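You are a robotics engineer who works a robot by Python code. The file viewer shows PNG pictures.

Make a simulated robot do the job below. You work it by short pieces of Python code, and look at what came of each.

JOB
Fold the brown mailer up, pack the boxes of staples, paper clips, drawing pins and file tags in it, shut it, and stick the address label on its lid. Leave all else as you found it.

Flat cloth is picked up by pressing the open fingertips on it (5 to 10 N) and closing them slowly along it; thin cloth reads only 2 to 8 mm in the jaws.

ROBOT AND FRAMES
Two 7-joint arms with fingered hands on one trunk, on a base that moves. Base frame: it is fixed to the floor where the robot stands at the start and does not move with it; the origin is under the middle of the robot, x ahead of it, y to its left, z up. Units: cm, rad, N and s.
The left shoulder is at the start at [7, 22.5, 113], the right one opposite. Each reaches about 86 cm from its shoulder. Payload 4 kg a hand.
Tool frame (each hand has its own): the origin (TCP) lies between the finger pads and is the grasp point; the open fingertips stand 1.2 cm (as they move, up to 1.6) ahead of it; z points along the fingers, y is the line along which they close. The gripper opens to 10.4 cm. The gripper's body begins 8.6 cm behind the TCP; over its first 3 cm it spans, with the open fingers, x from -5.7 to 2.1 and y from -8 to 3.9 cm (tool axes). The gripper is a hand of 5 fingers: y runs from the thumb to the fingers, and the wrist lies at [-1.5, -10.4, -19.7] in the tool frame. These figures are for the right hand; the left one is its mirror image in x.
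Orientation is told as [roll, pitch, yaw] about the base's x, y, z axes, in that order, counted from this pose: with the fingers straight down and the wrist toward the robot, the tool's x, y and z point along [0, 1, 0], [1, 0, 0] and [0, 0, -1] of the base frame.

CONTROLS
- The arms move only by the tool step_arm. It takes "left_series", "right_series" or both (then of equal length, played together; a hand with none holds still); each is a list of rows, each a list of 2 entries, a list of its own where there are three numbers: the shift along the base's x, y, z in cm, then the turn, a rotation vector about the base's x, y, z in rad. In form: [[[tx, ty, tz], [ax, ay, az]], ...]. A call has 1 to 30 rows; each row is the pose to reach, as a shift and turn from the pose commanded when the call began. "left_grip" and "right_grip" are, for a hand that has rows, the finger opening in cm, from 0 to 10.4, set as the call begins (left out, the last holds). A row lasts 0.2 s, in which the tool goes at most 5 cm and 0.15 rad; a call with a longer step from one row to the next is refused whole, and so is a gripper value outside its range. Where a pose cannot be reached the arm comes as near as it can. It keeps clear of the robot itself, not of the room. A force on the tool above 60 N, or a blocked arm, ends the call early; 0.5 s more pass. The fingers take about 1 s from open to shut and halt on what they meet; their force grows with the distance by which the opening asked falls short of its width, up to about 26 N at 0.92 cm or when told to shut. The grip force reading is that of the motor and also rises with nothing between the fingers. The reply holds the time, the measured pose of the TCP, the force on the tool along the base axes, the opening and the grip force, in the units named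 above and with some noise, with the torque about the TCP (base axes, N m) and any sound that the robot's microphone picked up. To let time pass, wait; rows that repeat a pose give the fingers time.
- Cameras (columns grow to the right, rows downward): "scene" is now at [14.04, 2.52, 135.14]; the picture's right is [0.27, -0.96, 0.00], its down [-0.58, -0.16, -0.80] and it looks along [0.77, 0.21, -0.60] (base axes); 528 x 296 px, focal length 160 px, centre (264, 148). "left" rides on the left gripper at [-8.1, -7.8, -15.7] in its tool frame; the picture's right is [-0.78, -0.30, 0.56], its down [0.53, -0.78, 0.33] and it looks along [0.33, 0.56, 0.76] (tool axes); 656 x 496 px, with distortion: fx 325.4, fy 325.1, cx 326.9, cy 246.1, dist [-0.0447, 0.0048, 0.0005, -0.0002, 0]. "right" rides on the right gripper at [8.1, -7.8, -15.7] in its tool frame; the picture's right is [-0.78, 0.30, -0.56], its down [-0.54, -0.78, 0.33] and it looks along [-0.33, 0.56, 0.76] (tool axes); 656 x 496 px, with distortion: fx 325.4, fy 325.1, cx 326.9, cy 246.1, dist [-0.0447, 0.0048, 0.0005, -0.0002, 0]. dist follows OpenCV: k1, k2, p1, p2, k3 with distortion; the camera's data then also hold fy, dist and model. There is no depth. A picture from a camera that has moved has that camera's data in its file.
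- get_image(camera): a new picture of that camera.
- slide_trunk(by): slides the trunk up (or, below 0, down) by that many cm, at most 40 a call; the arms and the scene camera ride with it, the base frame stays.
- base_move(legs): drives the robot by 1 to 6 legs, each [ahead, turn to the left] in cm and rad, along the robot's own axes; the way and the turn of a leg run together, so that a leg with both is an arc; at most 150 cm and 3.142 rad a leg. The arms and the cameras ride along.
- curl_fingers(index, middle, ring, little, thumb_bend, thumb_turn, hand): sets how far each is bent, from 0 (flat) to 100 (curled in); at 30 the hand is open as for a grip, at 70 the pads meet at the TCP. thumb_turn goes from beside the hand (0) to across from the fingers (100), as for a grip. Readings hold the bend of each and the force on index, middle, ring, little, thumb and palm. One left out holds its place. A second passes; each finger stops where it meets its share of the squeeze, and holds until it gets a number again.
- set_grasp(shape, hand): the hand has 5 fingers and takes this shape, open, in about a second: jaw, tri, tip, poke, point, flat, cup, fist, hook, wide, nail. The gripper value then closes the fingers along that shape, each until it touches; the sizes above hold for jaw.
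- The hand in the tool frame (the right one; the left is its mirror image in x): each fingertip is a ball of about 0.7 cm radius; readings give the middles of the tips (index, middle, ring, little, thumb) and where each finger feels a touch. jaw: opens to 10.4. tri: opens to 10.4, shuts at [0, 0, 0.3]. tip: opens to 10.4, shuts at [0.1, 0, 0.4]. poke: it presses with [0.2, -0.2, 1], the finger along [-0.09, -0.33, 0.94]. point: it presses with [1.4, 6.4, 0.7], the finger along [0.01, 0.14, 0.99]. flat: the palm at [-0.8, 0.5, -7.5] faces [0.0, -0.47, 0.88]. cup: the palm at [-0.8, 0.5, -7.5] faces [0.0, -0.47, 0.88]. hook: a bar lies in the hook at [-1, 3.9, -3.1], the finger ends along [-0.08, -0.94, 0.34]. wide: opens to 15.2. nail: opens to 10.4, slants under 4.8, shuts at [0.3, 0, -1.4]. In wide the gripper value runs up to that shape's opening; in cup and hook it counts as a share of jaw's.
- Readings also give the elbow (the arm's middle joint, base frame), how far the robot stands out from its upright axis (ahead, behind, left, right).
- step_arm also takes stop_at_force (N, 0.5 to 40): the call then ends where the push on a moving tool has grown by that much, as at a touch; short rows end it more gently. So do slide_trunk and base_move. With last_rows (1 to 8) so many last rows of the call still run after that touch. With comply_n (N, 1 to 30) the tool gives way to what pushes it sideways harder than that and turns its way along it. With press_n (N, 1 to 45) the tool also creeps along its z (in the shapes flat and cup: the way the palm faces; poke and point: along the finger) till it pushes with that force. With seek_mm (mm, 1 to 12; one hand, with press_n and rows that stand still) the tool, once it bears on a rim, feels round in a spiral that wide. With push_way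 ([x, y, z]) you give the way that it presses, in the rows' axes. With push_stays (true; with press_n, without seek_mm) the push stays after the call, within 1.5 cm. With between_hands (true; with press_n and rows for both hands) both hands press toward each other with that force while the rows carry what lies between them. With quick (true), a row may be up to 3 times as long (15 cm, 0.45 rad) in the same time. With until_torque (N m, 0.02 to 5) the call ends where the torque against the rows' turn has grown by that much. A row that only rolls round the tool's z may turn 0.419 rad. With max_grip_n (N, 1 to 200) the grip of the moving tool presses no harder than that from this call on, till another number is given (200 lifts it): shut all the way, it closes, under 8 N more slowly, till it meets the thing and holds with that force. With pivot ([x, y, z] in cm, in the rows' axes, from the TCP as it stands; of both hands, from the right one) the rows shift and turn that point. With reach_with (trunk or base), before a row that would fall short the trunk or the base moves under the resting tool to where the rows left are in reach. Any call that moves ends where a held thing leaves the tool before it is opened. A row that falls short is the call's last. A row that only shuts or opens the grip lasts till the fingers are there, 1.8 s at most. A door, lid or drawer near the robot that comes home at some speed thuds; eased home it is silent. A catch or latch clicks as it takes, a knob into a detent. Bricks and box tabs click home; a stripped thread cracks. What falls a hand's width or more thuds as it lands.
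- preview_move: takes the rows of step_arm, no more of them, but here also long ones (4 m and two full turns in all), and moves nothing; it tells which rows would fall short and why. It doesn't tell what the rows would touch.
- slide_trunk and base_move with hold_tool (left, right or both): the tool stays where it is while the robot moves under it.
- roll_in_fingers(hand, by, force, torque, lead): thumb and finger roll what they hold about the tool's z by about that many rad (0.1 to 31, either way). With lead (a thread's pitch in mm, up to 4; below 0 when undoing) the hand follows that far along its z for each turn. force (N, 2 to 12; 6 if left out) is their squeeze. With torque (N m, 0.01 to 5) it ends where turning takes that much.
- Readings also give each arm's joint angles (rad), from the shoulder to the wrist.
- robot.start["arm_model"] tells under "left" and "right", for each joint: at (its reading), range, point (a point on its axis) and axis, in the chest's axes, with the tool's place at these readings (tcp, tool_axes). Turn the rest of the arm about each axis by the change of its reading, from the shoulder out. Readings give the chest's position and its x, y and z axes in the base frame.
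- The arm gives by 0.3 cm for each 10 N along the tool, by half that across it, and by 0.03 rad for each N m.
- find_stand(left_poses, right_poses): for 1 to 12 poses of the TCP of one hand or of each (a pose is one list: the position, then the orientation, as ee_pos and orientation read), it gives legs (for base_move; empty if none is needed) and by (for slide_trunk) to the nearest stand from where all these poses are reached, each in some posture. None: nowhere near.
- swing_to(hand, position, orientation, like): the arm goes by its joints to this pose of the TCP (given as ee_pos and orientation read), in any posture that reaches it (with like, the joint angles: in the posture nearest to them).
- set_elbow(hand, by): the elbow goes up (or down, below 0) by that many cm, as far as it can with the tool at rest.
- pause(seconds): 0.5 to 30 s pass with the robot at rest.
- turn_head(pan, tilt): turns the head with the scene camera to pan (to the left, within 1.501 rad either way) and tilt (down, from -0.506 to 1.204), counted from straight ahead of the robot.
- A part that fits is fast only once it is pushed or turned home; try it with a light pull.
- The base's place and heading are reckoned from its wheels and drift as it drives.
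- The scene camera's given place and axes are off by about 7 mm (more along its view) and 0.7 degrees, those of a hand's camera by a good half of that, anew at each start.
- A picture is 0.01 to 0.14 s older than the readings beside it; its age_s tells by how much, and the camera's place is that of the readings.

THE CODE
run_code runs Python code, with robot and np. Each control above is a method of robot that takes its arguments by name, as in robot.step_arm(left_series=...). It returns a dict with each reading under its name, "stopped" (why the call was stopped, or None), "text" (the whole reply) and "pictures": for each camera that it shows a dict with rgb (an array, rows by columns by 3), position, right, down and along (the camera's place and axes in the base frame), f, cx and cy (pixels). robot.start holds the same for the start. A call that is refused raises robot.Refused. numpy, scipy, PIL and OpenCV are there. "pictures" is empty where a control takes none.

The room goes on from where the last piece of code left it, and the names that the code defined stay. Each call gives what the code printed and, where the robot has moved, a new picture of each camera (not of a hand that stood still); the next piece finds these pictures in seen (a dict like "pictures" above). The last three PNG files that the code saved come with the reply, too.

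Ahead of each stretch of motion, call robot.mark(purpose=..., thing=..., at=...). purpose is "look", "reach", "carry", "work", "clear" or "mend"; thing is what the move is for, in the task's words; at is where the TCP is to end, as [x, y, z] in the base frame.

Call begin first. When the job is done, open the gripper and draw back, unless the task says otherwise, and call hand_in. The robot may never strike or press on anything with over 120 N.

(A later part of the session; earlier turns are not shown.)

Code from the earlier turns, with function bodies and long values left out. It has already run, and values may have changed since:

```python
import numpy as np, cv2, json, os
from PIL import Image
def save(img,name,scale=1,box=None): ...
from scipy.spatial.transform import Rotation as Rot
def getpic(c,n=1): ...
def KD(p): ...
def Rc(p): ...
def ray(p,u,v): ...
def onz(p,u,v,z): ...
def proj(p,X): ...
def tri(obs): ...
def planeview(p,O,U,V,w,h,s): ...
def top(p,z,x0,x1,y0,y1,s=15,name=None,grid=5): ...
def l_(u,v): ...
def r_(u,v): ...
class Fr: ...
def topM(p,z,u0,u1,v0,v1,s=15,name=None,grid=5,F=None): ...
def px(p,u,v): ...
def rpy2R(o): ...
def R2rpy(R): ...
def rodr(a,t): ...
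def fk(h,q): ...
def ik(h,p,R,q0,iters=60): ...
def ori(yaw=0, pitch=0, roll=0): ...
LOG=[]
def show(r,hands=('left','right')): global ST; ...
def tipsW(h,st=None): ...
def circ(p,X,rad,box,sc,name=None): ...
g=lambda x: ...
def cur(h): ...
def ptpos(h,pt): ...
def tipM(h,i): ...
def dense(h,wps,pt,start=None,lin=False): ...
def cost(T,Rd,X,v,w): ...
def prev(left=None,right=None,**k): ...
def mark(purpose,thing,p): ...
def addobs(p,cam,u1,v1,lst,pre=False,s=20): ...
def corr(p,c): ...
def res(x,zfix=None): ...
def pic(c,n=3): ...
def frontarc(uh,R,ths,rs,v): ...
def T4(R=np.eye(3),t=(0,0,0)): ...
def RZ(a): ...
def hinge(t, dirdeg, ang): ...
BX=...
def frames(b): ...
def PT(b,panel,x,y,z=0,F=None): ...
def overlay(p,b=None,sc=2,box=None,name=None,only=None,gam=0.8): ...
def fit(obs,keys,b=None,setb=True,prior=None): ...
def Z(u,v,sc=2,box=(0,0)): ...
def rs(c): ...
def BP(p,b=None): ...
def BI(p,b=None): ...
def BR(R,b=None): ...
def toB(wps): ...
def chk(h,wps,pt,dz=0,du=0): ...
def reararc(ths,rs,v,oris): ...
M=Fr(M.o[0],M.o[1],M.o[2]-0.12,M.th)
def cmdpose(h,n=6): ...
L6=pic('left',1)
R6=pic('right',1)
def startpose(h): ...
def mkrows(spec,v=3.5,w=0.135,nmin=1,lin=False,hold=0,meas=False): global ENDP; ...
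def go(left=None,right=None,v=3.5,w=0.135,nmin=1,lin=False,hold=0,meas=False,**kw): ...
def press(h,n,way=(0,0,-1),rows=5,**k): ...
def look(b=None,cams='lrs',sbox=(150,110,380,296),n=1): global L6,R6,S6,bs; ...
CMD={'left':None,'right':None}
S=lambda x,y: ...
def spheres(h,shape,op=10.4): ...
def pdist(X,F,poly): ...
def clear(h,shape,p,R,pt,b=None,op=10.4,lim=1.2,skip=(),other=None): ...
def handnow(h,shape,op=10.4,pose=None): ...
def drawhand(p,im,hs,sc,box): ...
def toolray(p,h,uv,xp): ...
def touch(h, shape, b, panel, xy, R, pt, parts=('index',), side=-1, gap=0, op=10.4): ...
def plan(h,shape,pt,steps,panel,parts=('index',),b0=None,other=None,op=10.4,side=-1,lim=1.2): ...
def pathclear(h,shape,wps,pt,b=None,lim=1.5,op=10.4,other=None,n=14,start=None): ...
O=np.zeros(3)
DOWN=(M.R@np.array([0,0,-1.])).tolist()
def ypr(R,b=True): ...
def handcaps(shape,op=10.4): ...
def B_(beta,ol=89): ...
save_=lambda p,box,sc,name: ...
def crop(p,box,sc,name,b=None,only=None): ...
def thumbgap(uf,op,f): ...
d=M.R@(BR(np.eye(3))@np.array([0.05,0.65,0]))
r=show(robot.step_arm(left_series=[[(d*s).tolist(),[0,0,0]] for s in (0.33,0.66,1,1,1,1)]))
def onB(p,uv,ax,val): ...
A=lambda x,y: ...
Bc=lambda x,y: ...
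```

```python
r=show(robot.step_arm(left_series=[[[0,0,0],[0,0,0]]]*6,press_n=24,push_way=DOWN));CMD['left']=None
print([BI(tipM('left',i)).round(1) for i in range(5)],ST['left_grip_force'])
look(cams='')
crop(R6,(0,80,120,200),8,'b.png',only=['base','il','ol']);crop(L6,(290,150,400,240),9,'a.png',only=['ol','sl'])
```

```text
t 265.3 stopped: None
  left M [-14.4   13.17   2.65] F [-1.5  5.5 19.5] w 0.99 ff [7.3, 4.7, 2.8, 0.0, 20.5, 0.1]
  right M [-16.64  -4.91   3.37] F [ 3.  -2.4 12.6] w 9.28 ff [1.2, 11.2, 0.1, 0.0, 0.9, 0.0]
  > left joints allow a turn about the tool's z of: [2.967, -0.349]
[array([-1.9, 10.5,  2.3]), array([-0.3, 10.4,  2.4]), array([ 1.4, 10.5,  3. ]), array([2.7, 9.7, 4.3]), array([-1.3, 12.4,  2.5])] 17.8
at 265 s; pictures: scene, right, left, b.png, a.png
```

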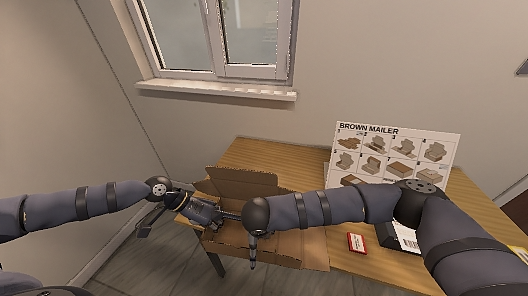

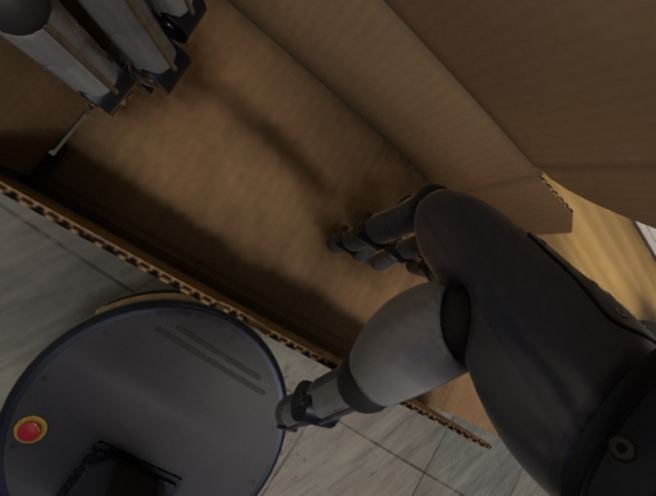

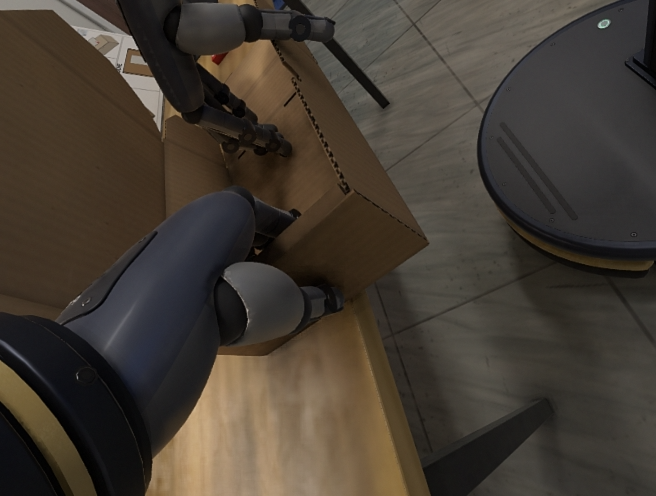

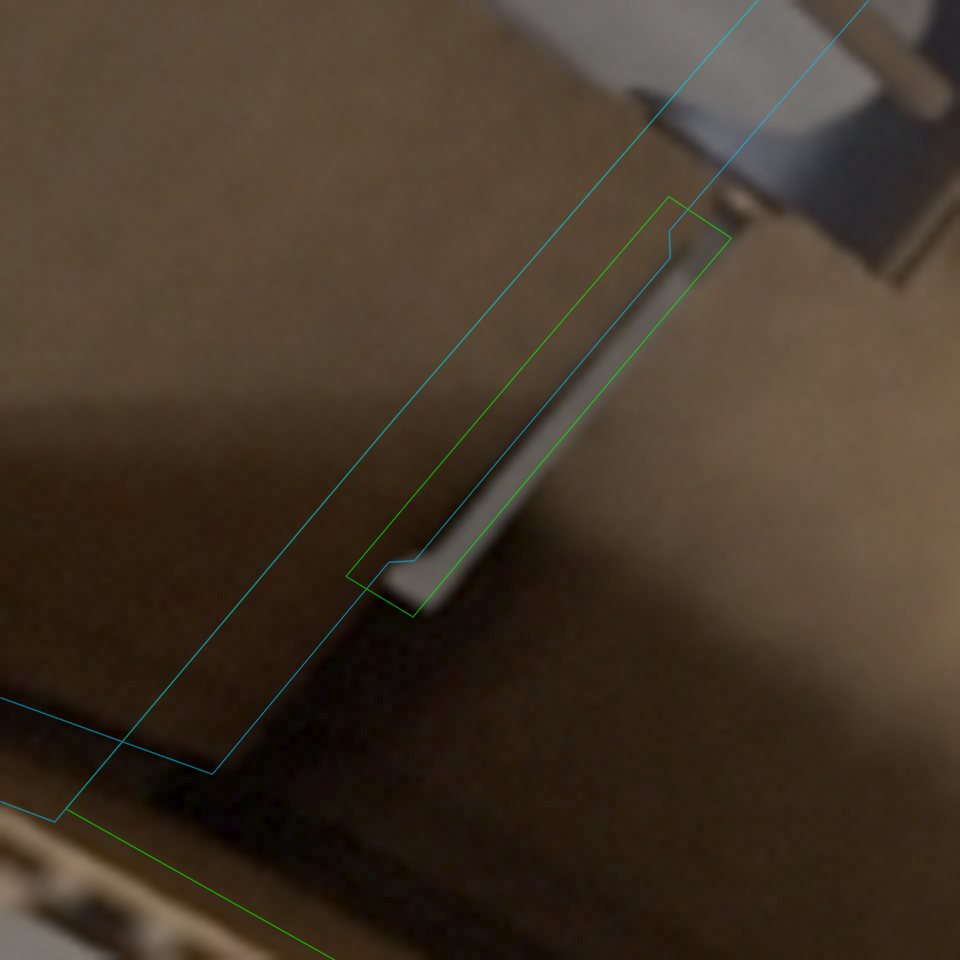

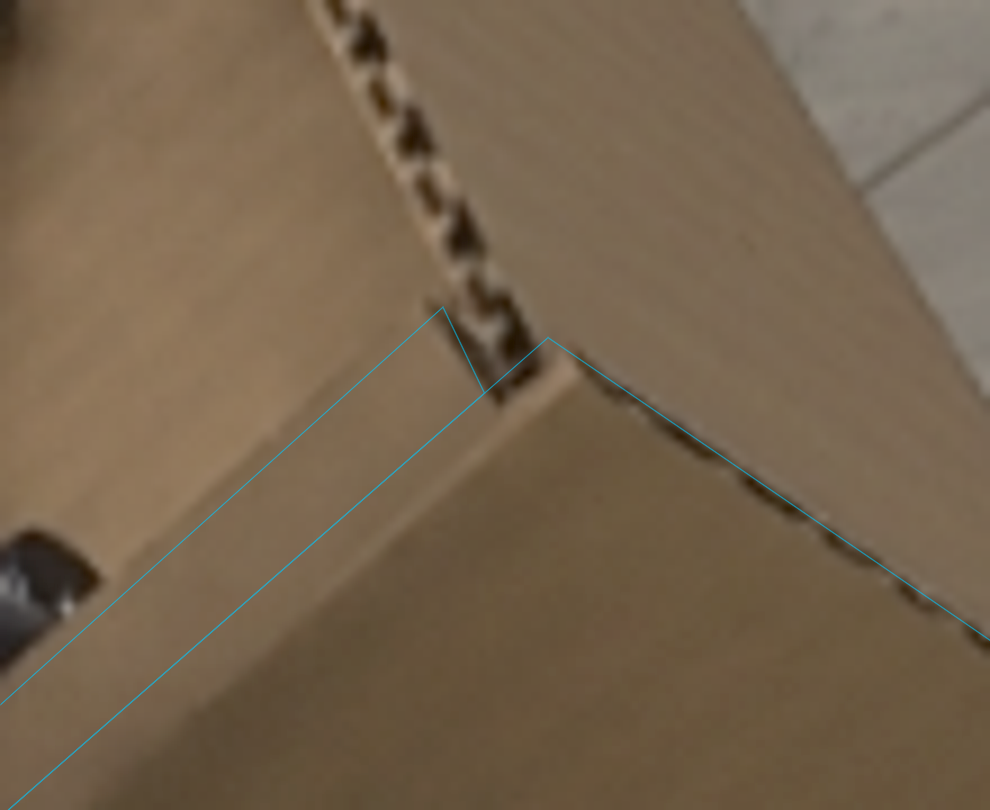

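```python
pc=np.array([0.3,1.35,0.3]);p0=ptpos('left',pc)
R1=Rot.from_rotvec(np.radians(14)*BR(np.eye(3))[:,0]).as_matrix()@cur('left')[1];print(ypr(cur('left')[1]),ypr(R1))
print(clear('left','jaw',p0-R1@np.array([0,1.35,0]),R1,np.array([0.3,0,0.3]),op=0.9,lim=1.0,other=handnow('right','jaw',9.3)))
r=go(left=([(p0+BR(np.eye(3))@[0,0.25,0],R1)],pc),v=1,w=0.04,meas=True,hold=2,left_grip=0,max_grip_n=26)
print([BI(tipM('left',i)).round(1) for i in range(5)],ST['left_grip_force'],r['left_touch'])
look(cams='')
crop(R6,(0,80,120,200),8,'b.png',only=['base','il','ol']);crop(L6,(240,120,460,340),5,'a.png',only=['ol','sl'])
```

```text
[-90.    0.2   6.4] [-90.  -13.8   6.4]
{'ftip/il': -0.8, 'ftip/efl': -0.7, 'ftip/erl': -0.7, 'ftip/ol': -0.7, 'ftip/sl': 1.0}
t 267.7 stopped: None
  left M [-14.42  12.94   2.73] F [-1.   1.3 17.3] w 1.04 ff [14.9, 7.3, 3.0, 0.0, 26.2, 0.0]
  right M [-16.61  -4.92   3.32] F [ 1.8 -2.2 12.1] w 8.89 ff [1.5, 11.2, 0.0, 0.0, 0.4, 0.0]
  > left joints allow a turn about the tool's z of: [2.618, -1.222]
[array([-1.8, 10.4,  1.9]), array([-0.2, 10.3,  2.1]), array([ 1.3, 10.3,  2.6]), array([ 2.7, 10. ,  3.9]), array([-1.3, 12.2,  2.4])] 25.7 [[-0.59, 1.83, 0.35], [1.05, 1.87, 0.24], [2.72, 1.69, 0.1], None, [-0.01, 0.78, 0.07]]
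at 268 s; pictures: scene, right, left, b.png, a.png
```

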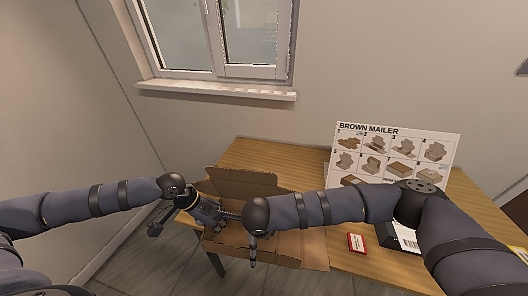

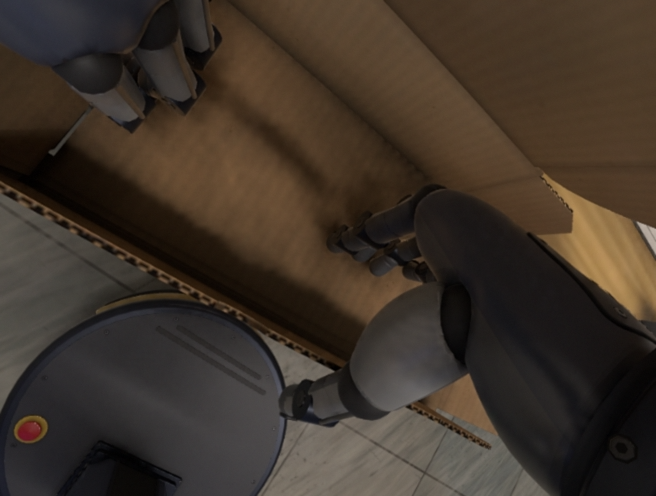

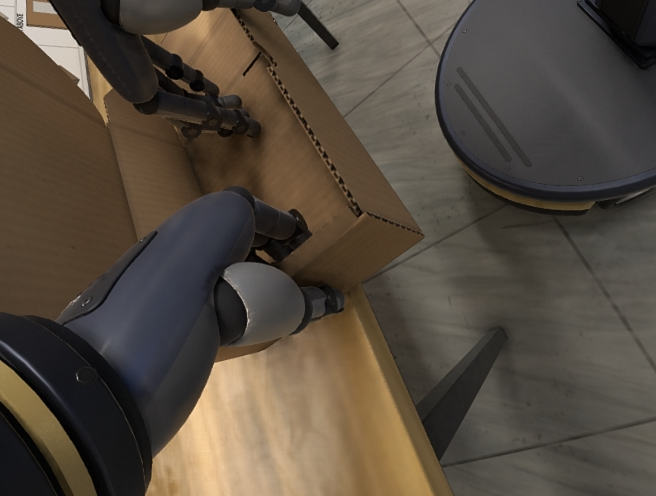

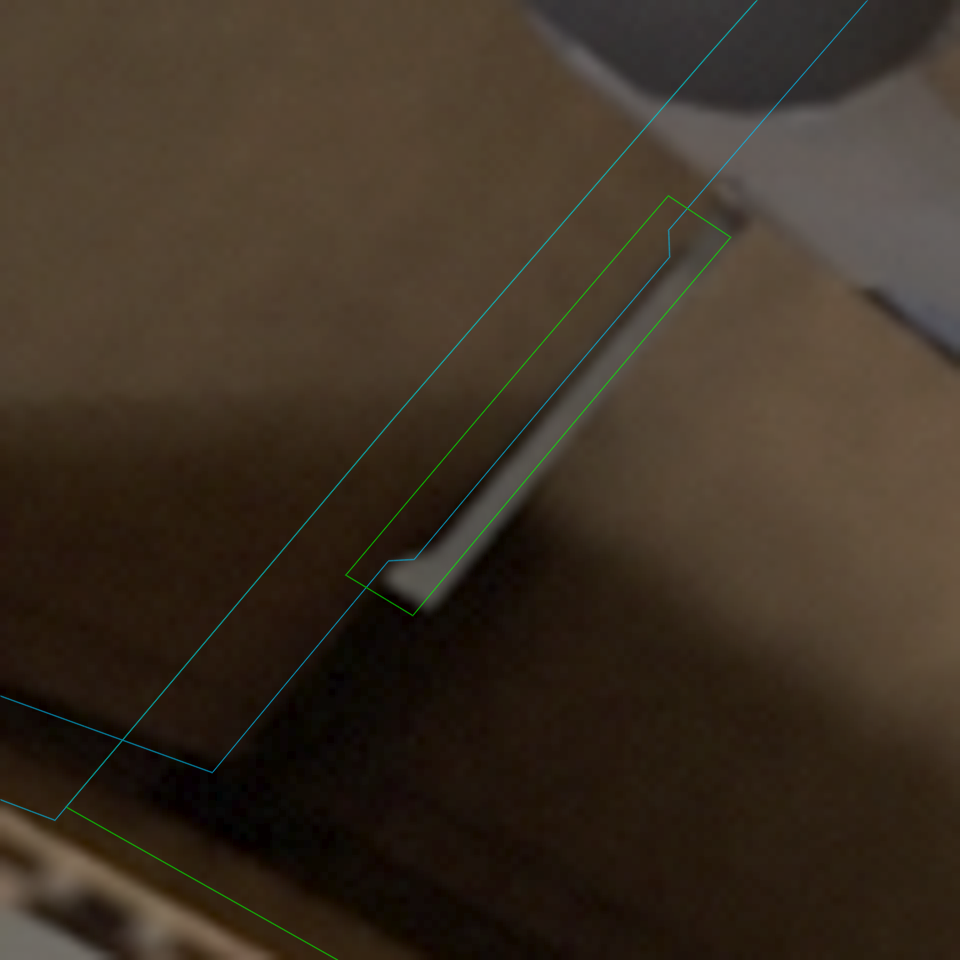

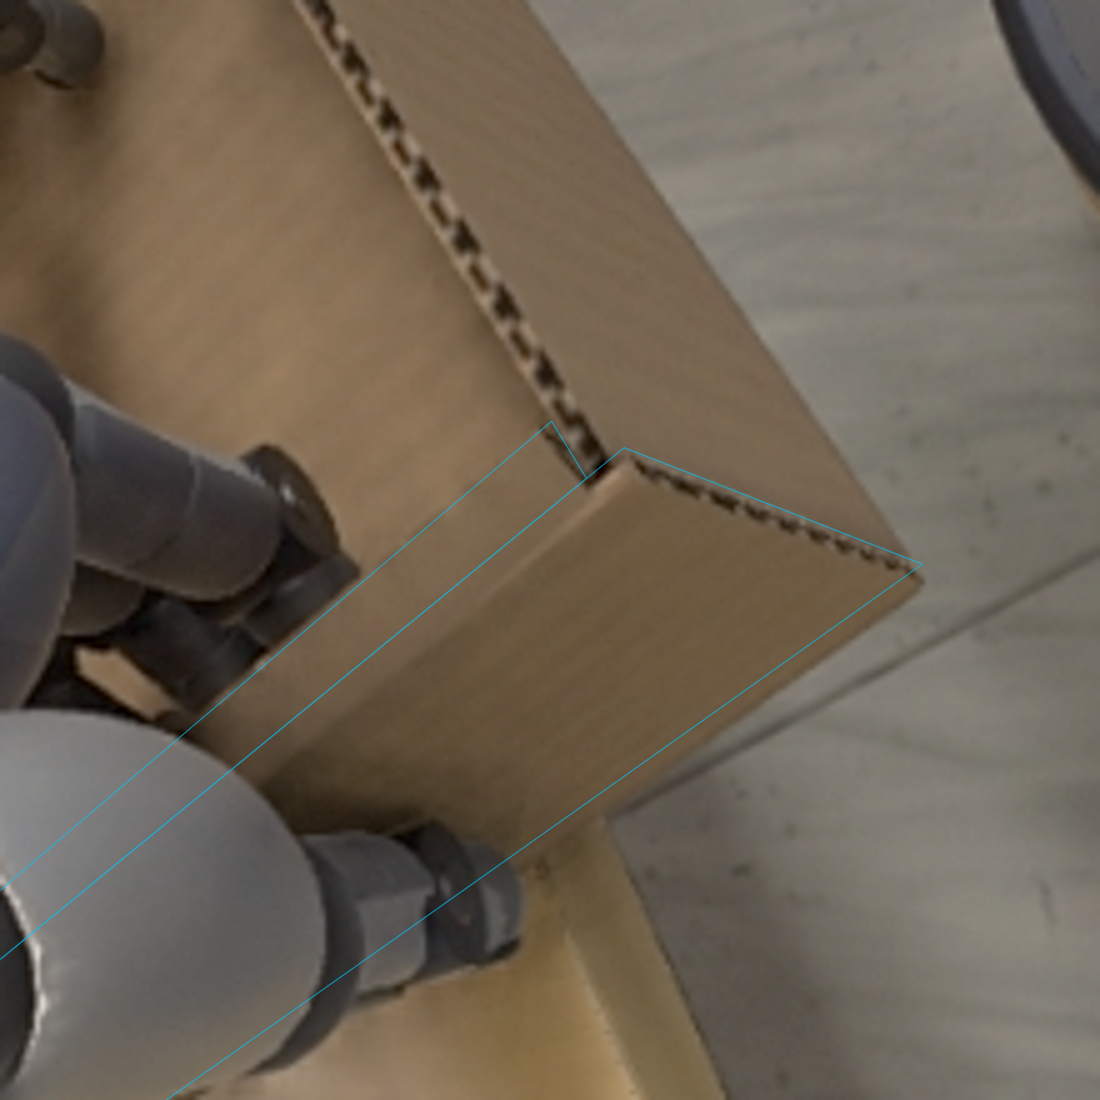

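```python
print(BX)
for h in ['left','right']:
    p,R=cur(h); print(h, np.round(BI(p) if False else p,2), np.round(ypr(R),1))
print(ST.keys())
look(BX)
```

```text
{'u': -11.77, 'v': 0.68, 'yaw': 5.81, 'z': 0.09, 'tp': 0, 'tr': 0, 'f': 92.08584572300003, 'r': 86.7, 'efl': 92, 'efr': 0, 'erl': 97, 'err': -8, 'ol': 90, 'orr': 0, 'sl': 90.0, 'sr': 0, 'il': 90.0, 'ir': 0, 'lid': 17, 'dl': 11.777735176896869, 'dr': 0, 't': 0}
left [-14.42  12.94   2.73] [-89.9 -13.2   6.5]
right [-16.61  -4.92   3.32] [  0.3 -22.8   0. ]
dict_keys(['stopped', 'text', 'time_s', 'left_ee_pos', 'left_orientation', 'left_ft_force', 'left_wrist_torque', 'left_width', 'left_grip_force', 'left_shape', 'left_bend', 'left_finger forces', 'left_fingertips', 'left_joint angles', 'left_elbow', 'right_ee_pos', 'right_orientation', 'right_ft_force', 'right_wrist_torque', 'right_width', 'right_grip_force', 'right_shape', 'right_bend', 'right_finger forces', 'right_fingertips', 'right_joint angles', 'right_elbow', 'trunk travel left (down, up)', 'robot x, y, heading', 'stands out', 'chest position', 'chest axes', 'head pan, tilt', 'left_mean force', 'right_mean force', "left joints allow a turn about the tool's z of", "right joints allow a turn about the tool's z of", 'right_touch', 'right_still pressing with', 'left_still pressing with', 'left_touch', 'stopped in row 3 (left hand)', 'stopped in row 6 (right hand)', 'stopped in row 3 (right hand)', 'stopped in row 2 (right hand)', 'stopped in row 4 (right hand)'])
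at 268 s; pictures: l.png, r.png, s.png
```

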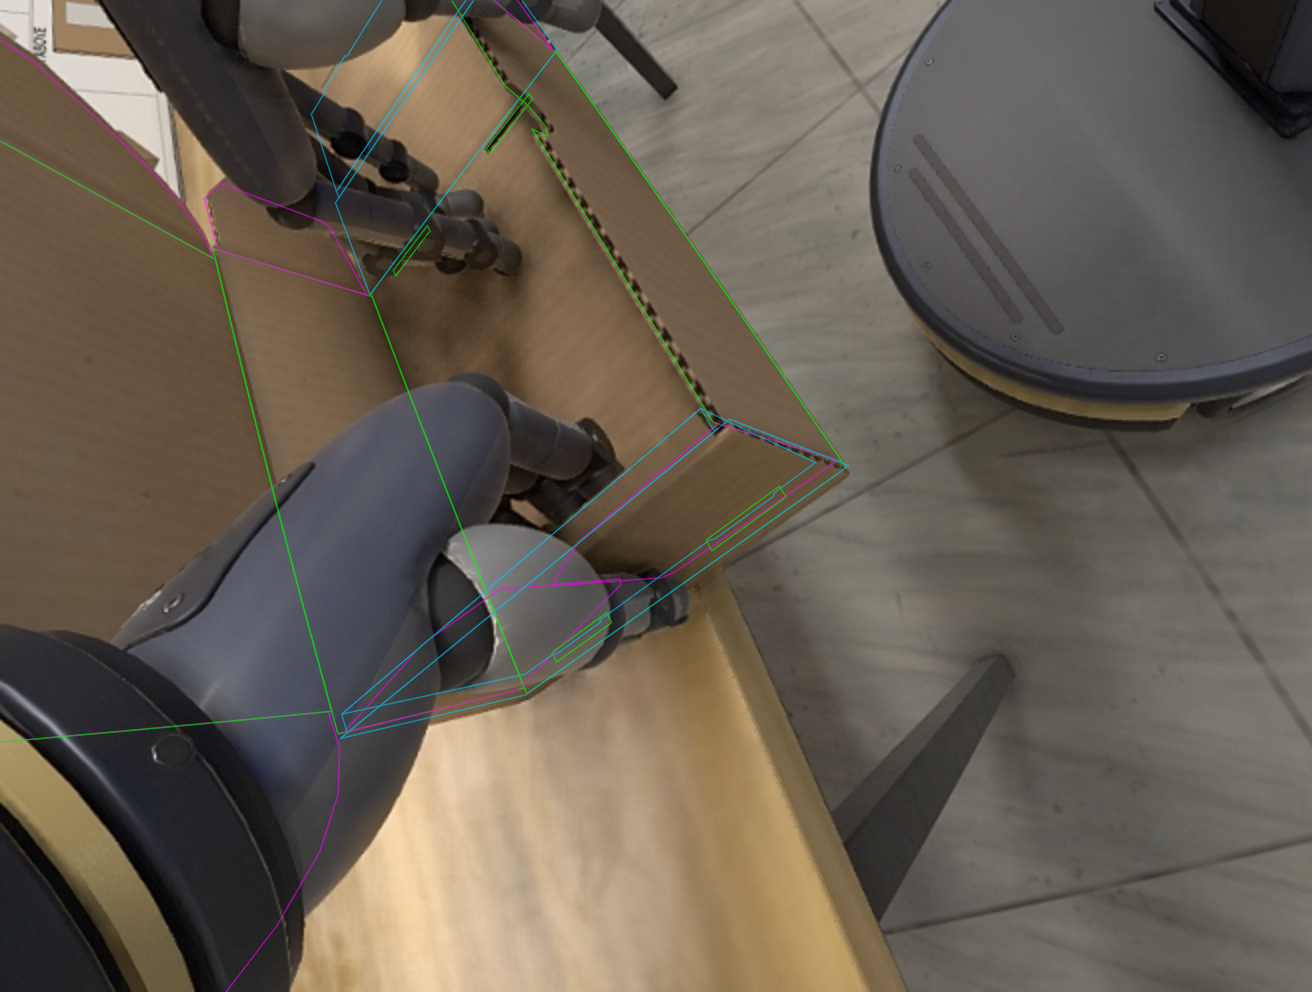

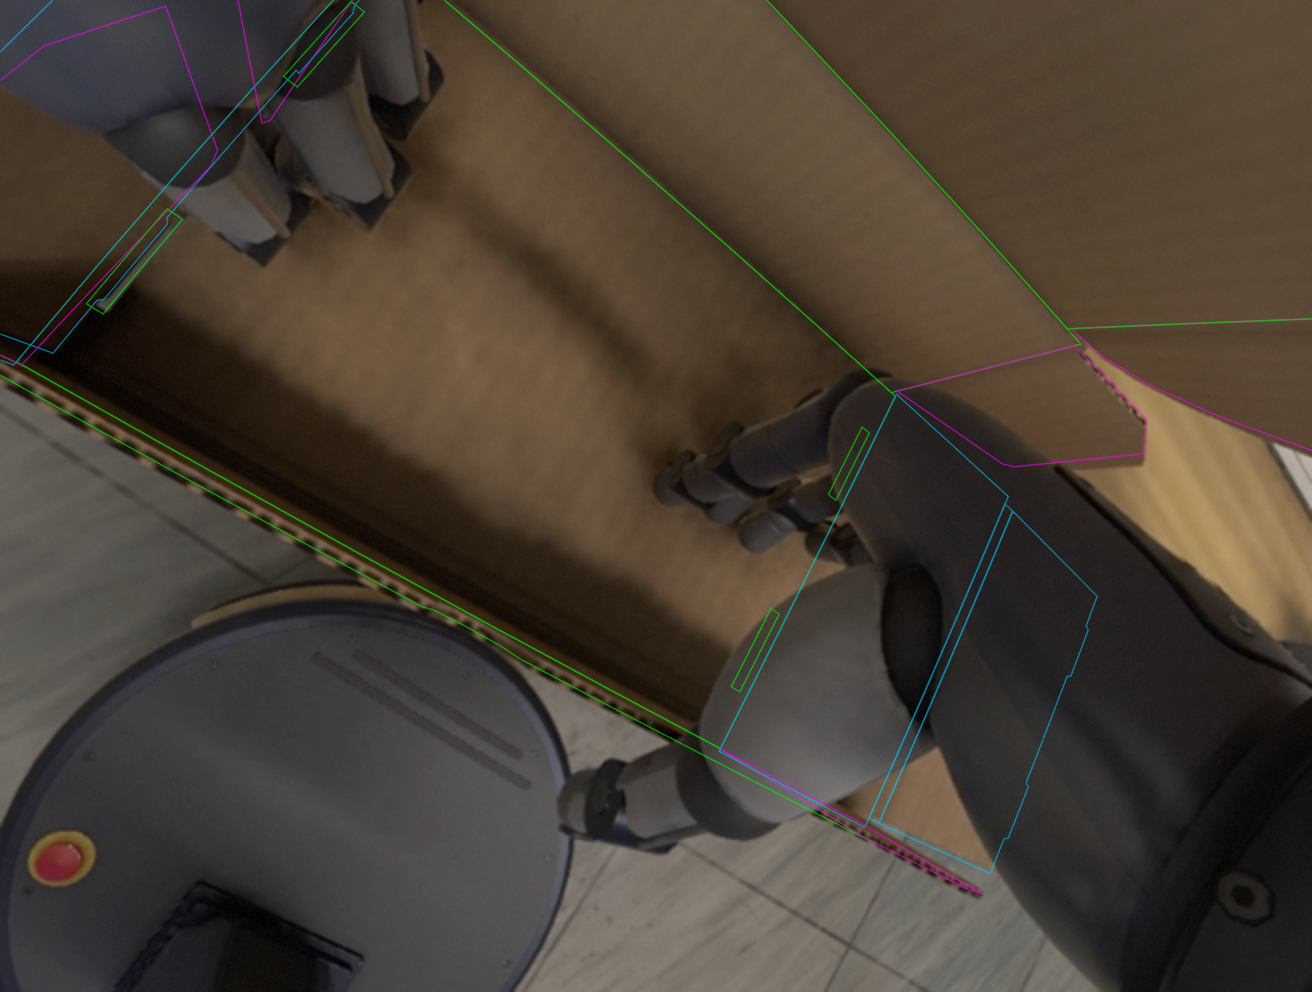

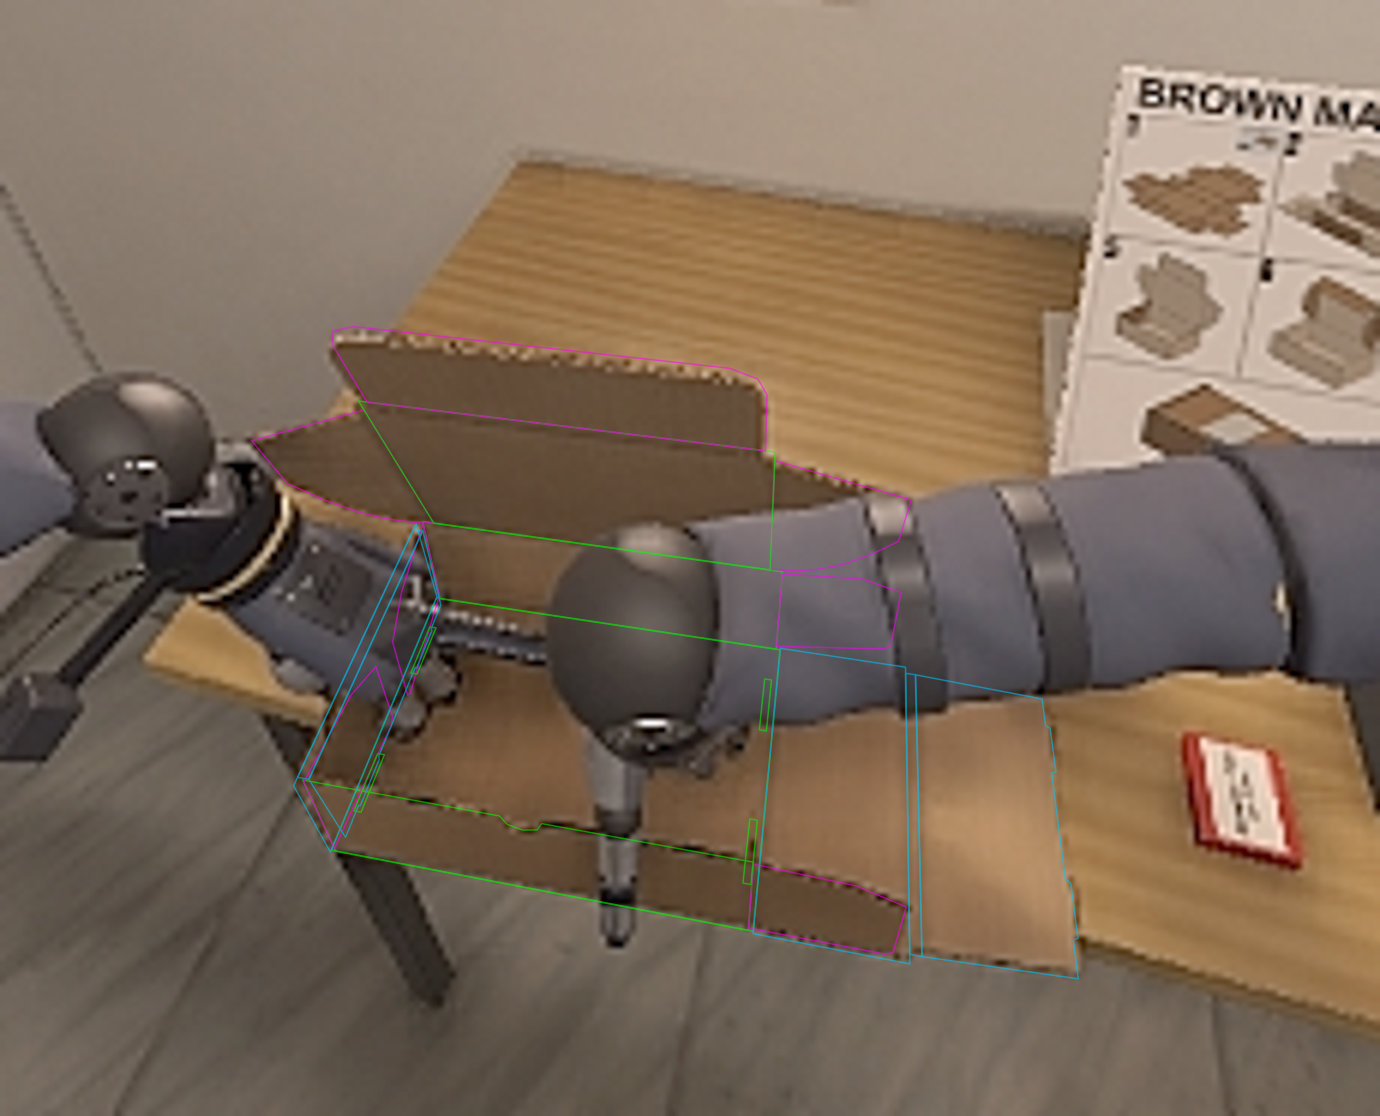

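```python
import inspect
Rbefore=pic('right',2);Lbefore=pic('left',2)
pc,Rc_=startpose('left')
print(BI(pc).round(2),ypr(Rc_), BI(cur('left')[0]).round(2))
mark('work','left side wall of the mailer',pc+[0,0,0.5])
go(left=([(pc+[0,0,0.5],Rc_)],O),nmin=2)
show(robot.curl_fingers(index=53,middle=54,ring=54,little=54,hand='left'))
print(ST['left_fingertips'],ST['left_bend'])
look(BX)
```

```text
[-1.5  12.83  2.14] [-89.7 -15.9   4.9] [-1.39 12.47  2.73]
t 268.6 stopped: None
  left M [-14.48  13.04   2.95] F [-0.2 -1.5  8.5] w 1.05 ff [14.5, 7.8, 3.4, 0.0, 24.9, 0.1]
  right M [-16.6   -4.9    3.32] F [ 0.6 -3.  13.1] w 8.85 ff [2.0, 10.8, 0.1, 0.0, 0.6, 0.0]
  > left joints allow a turn about the tool's z of: [2.618, -1.047]
t 269.6 stopped: None
  left M [-14.54  13.12   2.64] F [-0.1 -2.  -0.3] w 1.65 ff [0.0, 2.0, 0.0, 0.0, 0.4, 0.1]
  right M [-16.57  -4.88   3.32] F [ 0.3 -1.9 13.9] w 8.85 ff [2.6, 10.8, 0.0, 0.0, 0.7, 0.1]
[[-0.5, 3.41, 0.33], [1.09, 2.75, 0.41], [2.68, 2.88, -0.14], [4.38, 3.08, -1.21], [-0.01, 0.19, 0.17]] [50.0, 54.0, 55.0, 54.0, 73.0, 100.0]
at 270 s; pictures: scene, left, l.png, r.png, s.png
```

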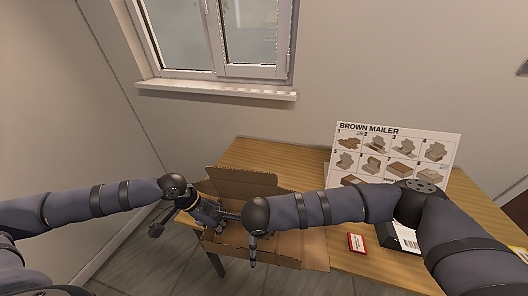

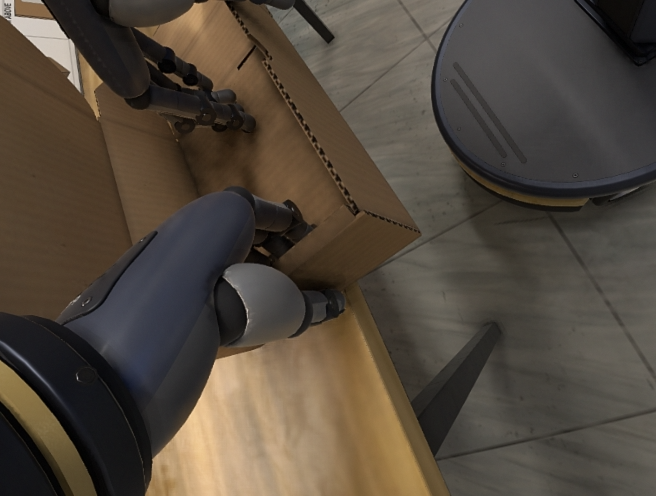

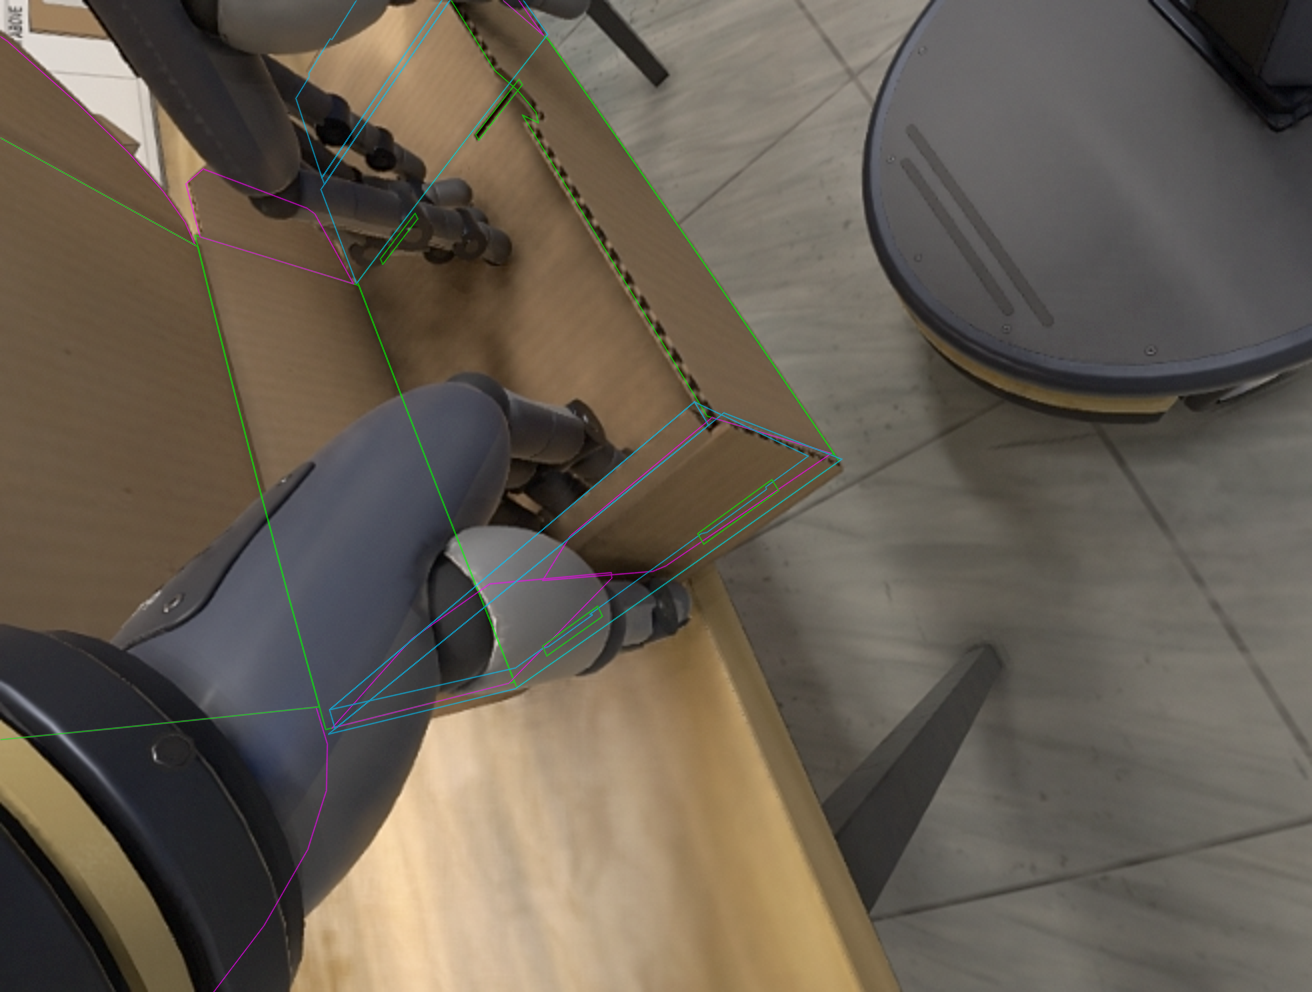

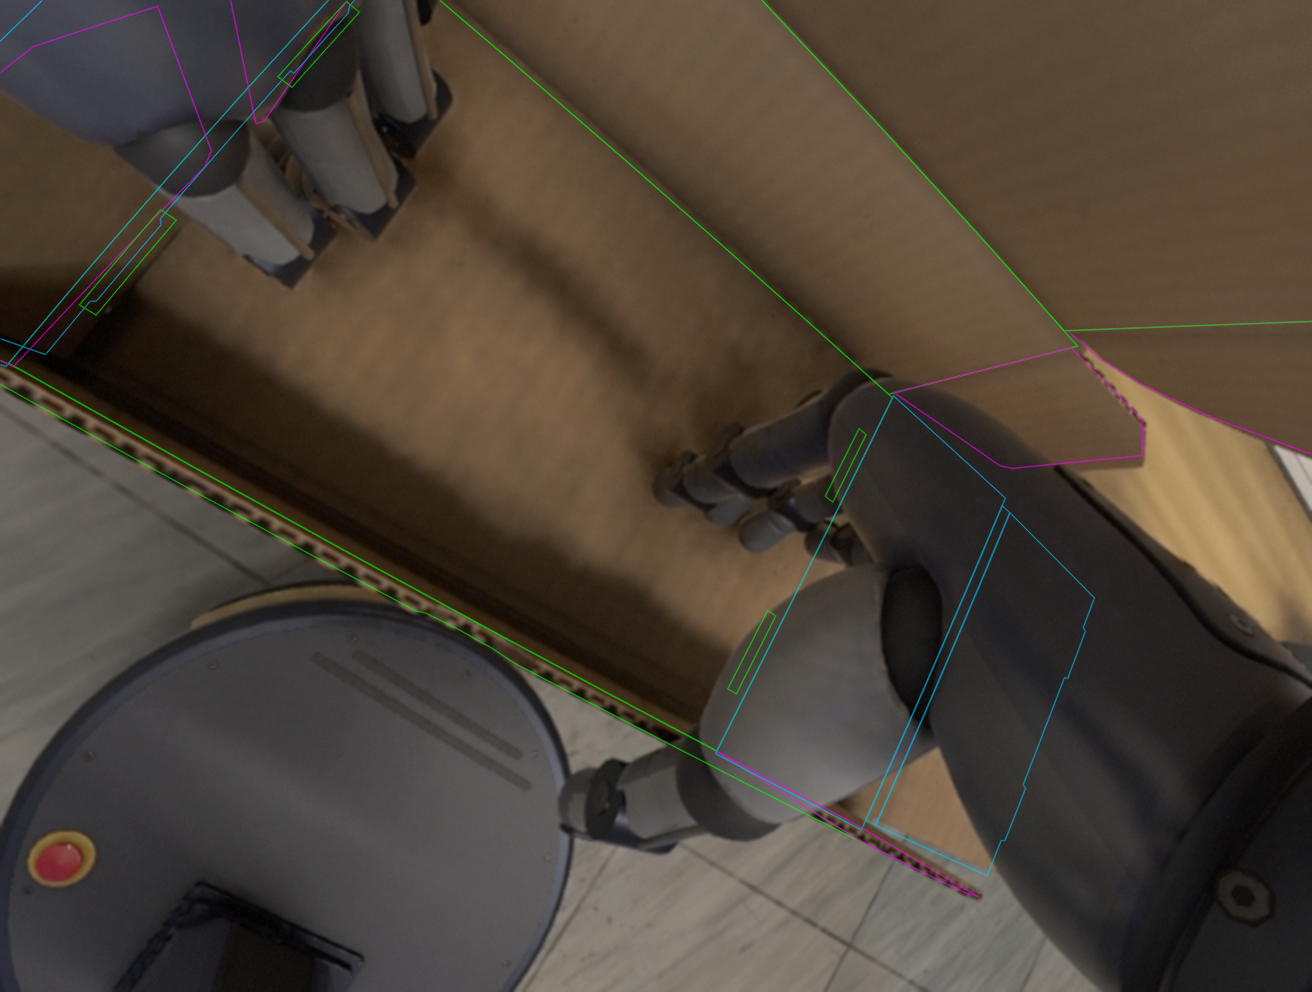

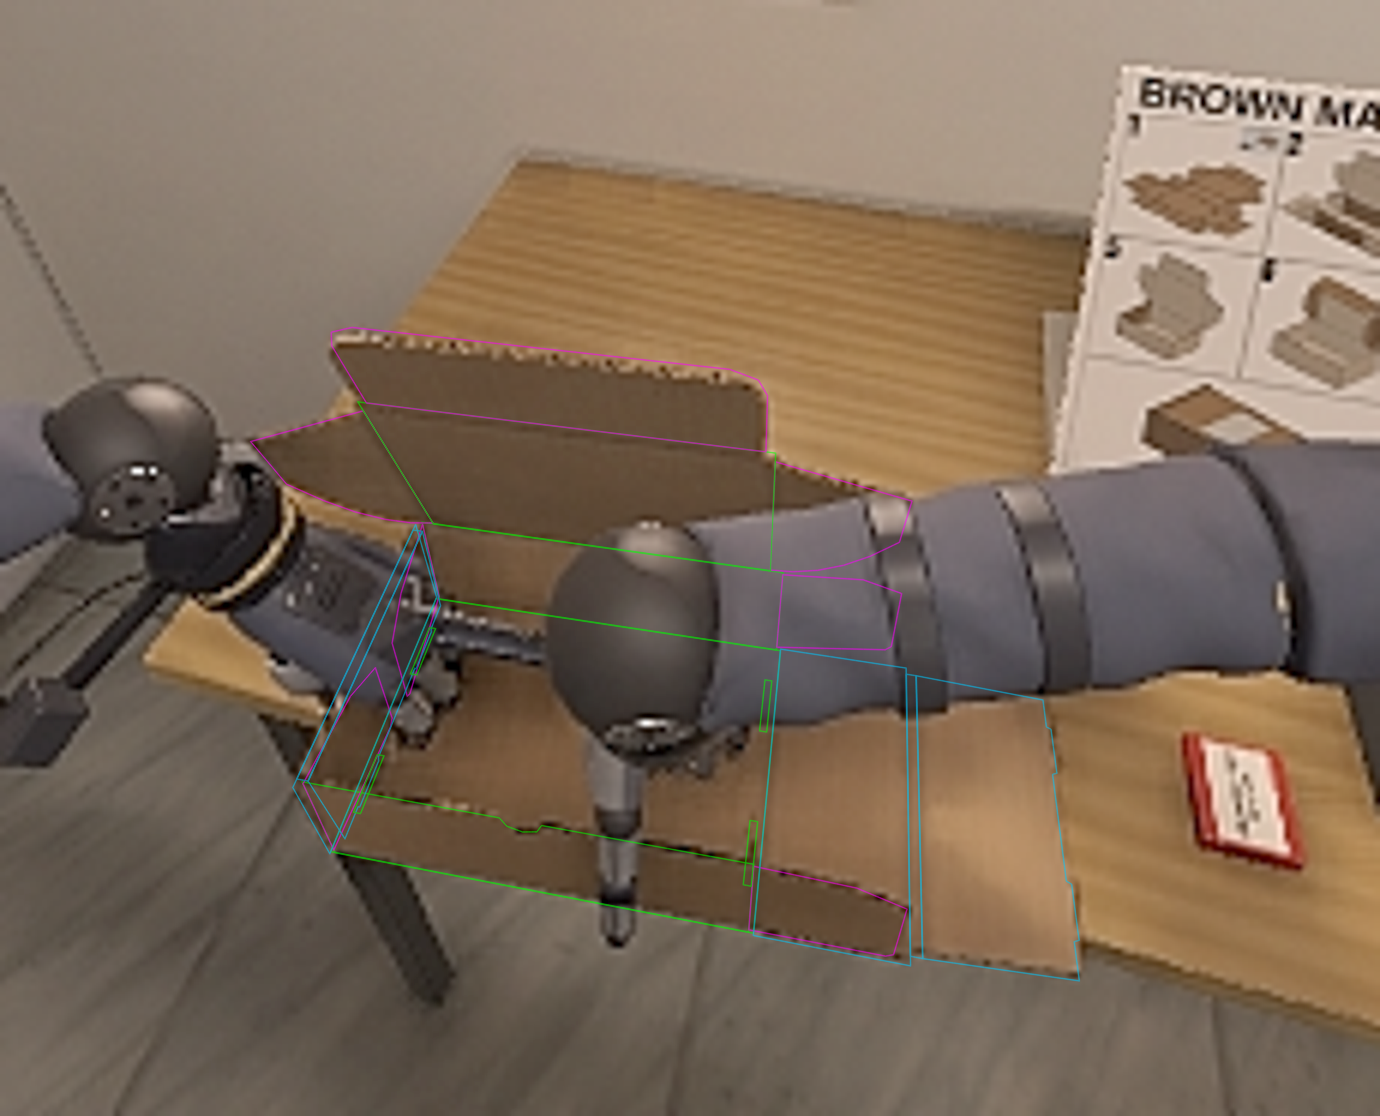

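```python
Rafter=pic('right',6);Lafter=pic('left',6)
def zoom(p,box,sc,gam=0.55,lo=None,hi=None):
    im=np.array(Image.fromarray(p['rgb'].astype(np.uint8)).crop(box).resize((int((box[2]-box[0])*sc),int((box[3]-box[1])*sc)),Image.BICUBIC)).astype(float)
    lo=np.percentile(im,0.5) if lo is None else lo;hi=np.percentile(im,99.5) if hi is None else hi
    return (255*np.clip((im-lo)/(hi-lo),0,1)**gam).astype(np.uint8)
bx=(0,80,130,210)
Image.fromarray(np.hstack([zoom(Rbefore,bx,6),zoom(Rafter,bx,6)])).save('a.png')
bx=(320,180,440,270)
Image.fromarray(np.hstack([zoom(Lbefore,bx,7,0.8),zoom(Lafter,bx,7,0.8)])).save('b.png')
print(BI(M.m(Rafter['position'])),BI(M.m(Lafter['position'])))
print(ST['left_touch'])
for i,t in enumerate(ST['left_fingertips']): print(i,BI(ptpos('left',t)).round(2))
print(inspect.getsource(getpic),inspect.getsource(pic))
```

```text
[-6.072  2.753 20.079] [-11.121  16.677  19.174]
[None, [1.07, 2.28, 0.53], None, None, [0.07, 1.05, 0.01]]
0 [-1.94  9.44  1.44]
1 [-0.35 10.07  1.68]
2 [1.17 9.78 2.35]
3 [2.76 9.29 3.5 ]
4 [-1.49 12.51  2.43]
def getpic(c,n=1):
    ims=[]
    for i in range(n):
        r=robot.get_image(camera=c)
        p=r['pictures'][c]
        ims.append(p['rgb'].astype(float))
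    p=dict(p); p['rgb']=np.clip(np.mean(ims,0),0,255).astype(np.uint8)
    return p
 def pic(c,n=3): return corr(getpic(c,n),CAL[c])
at 270 s; pictures: a.png, b.png
```

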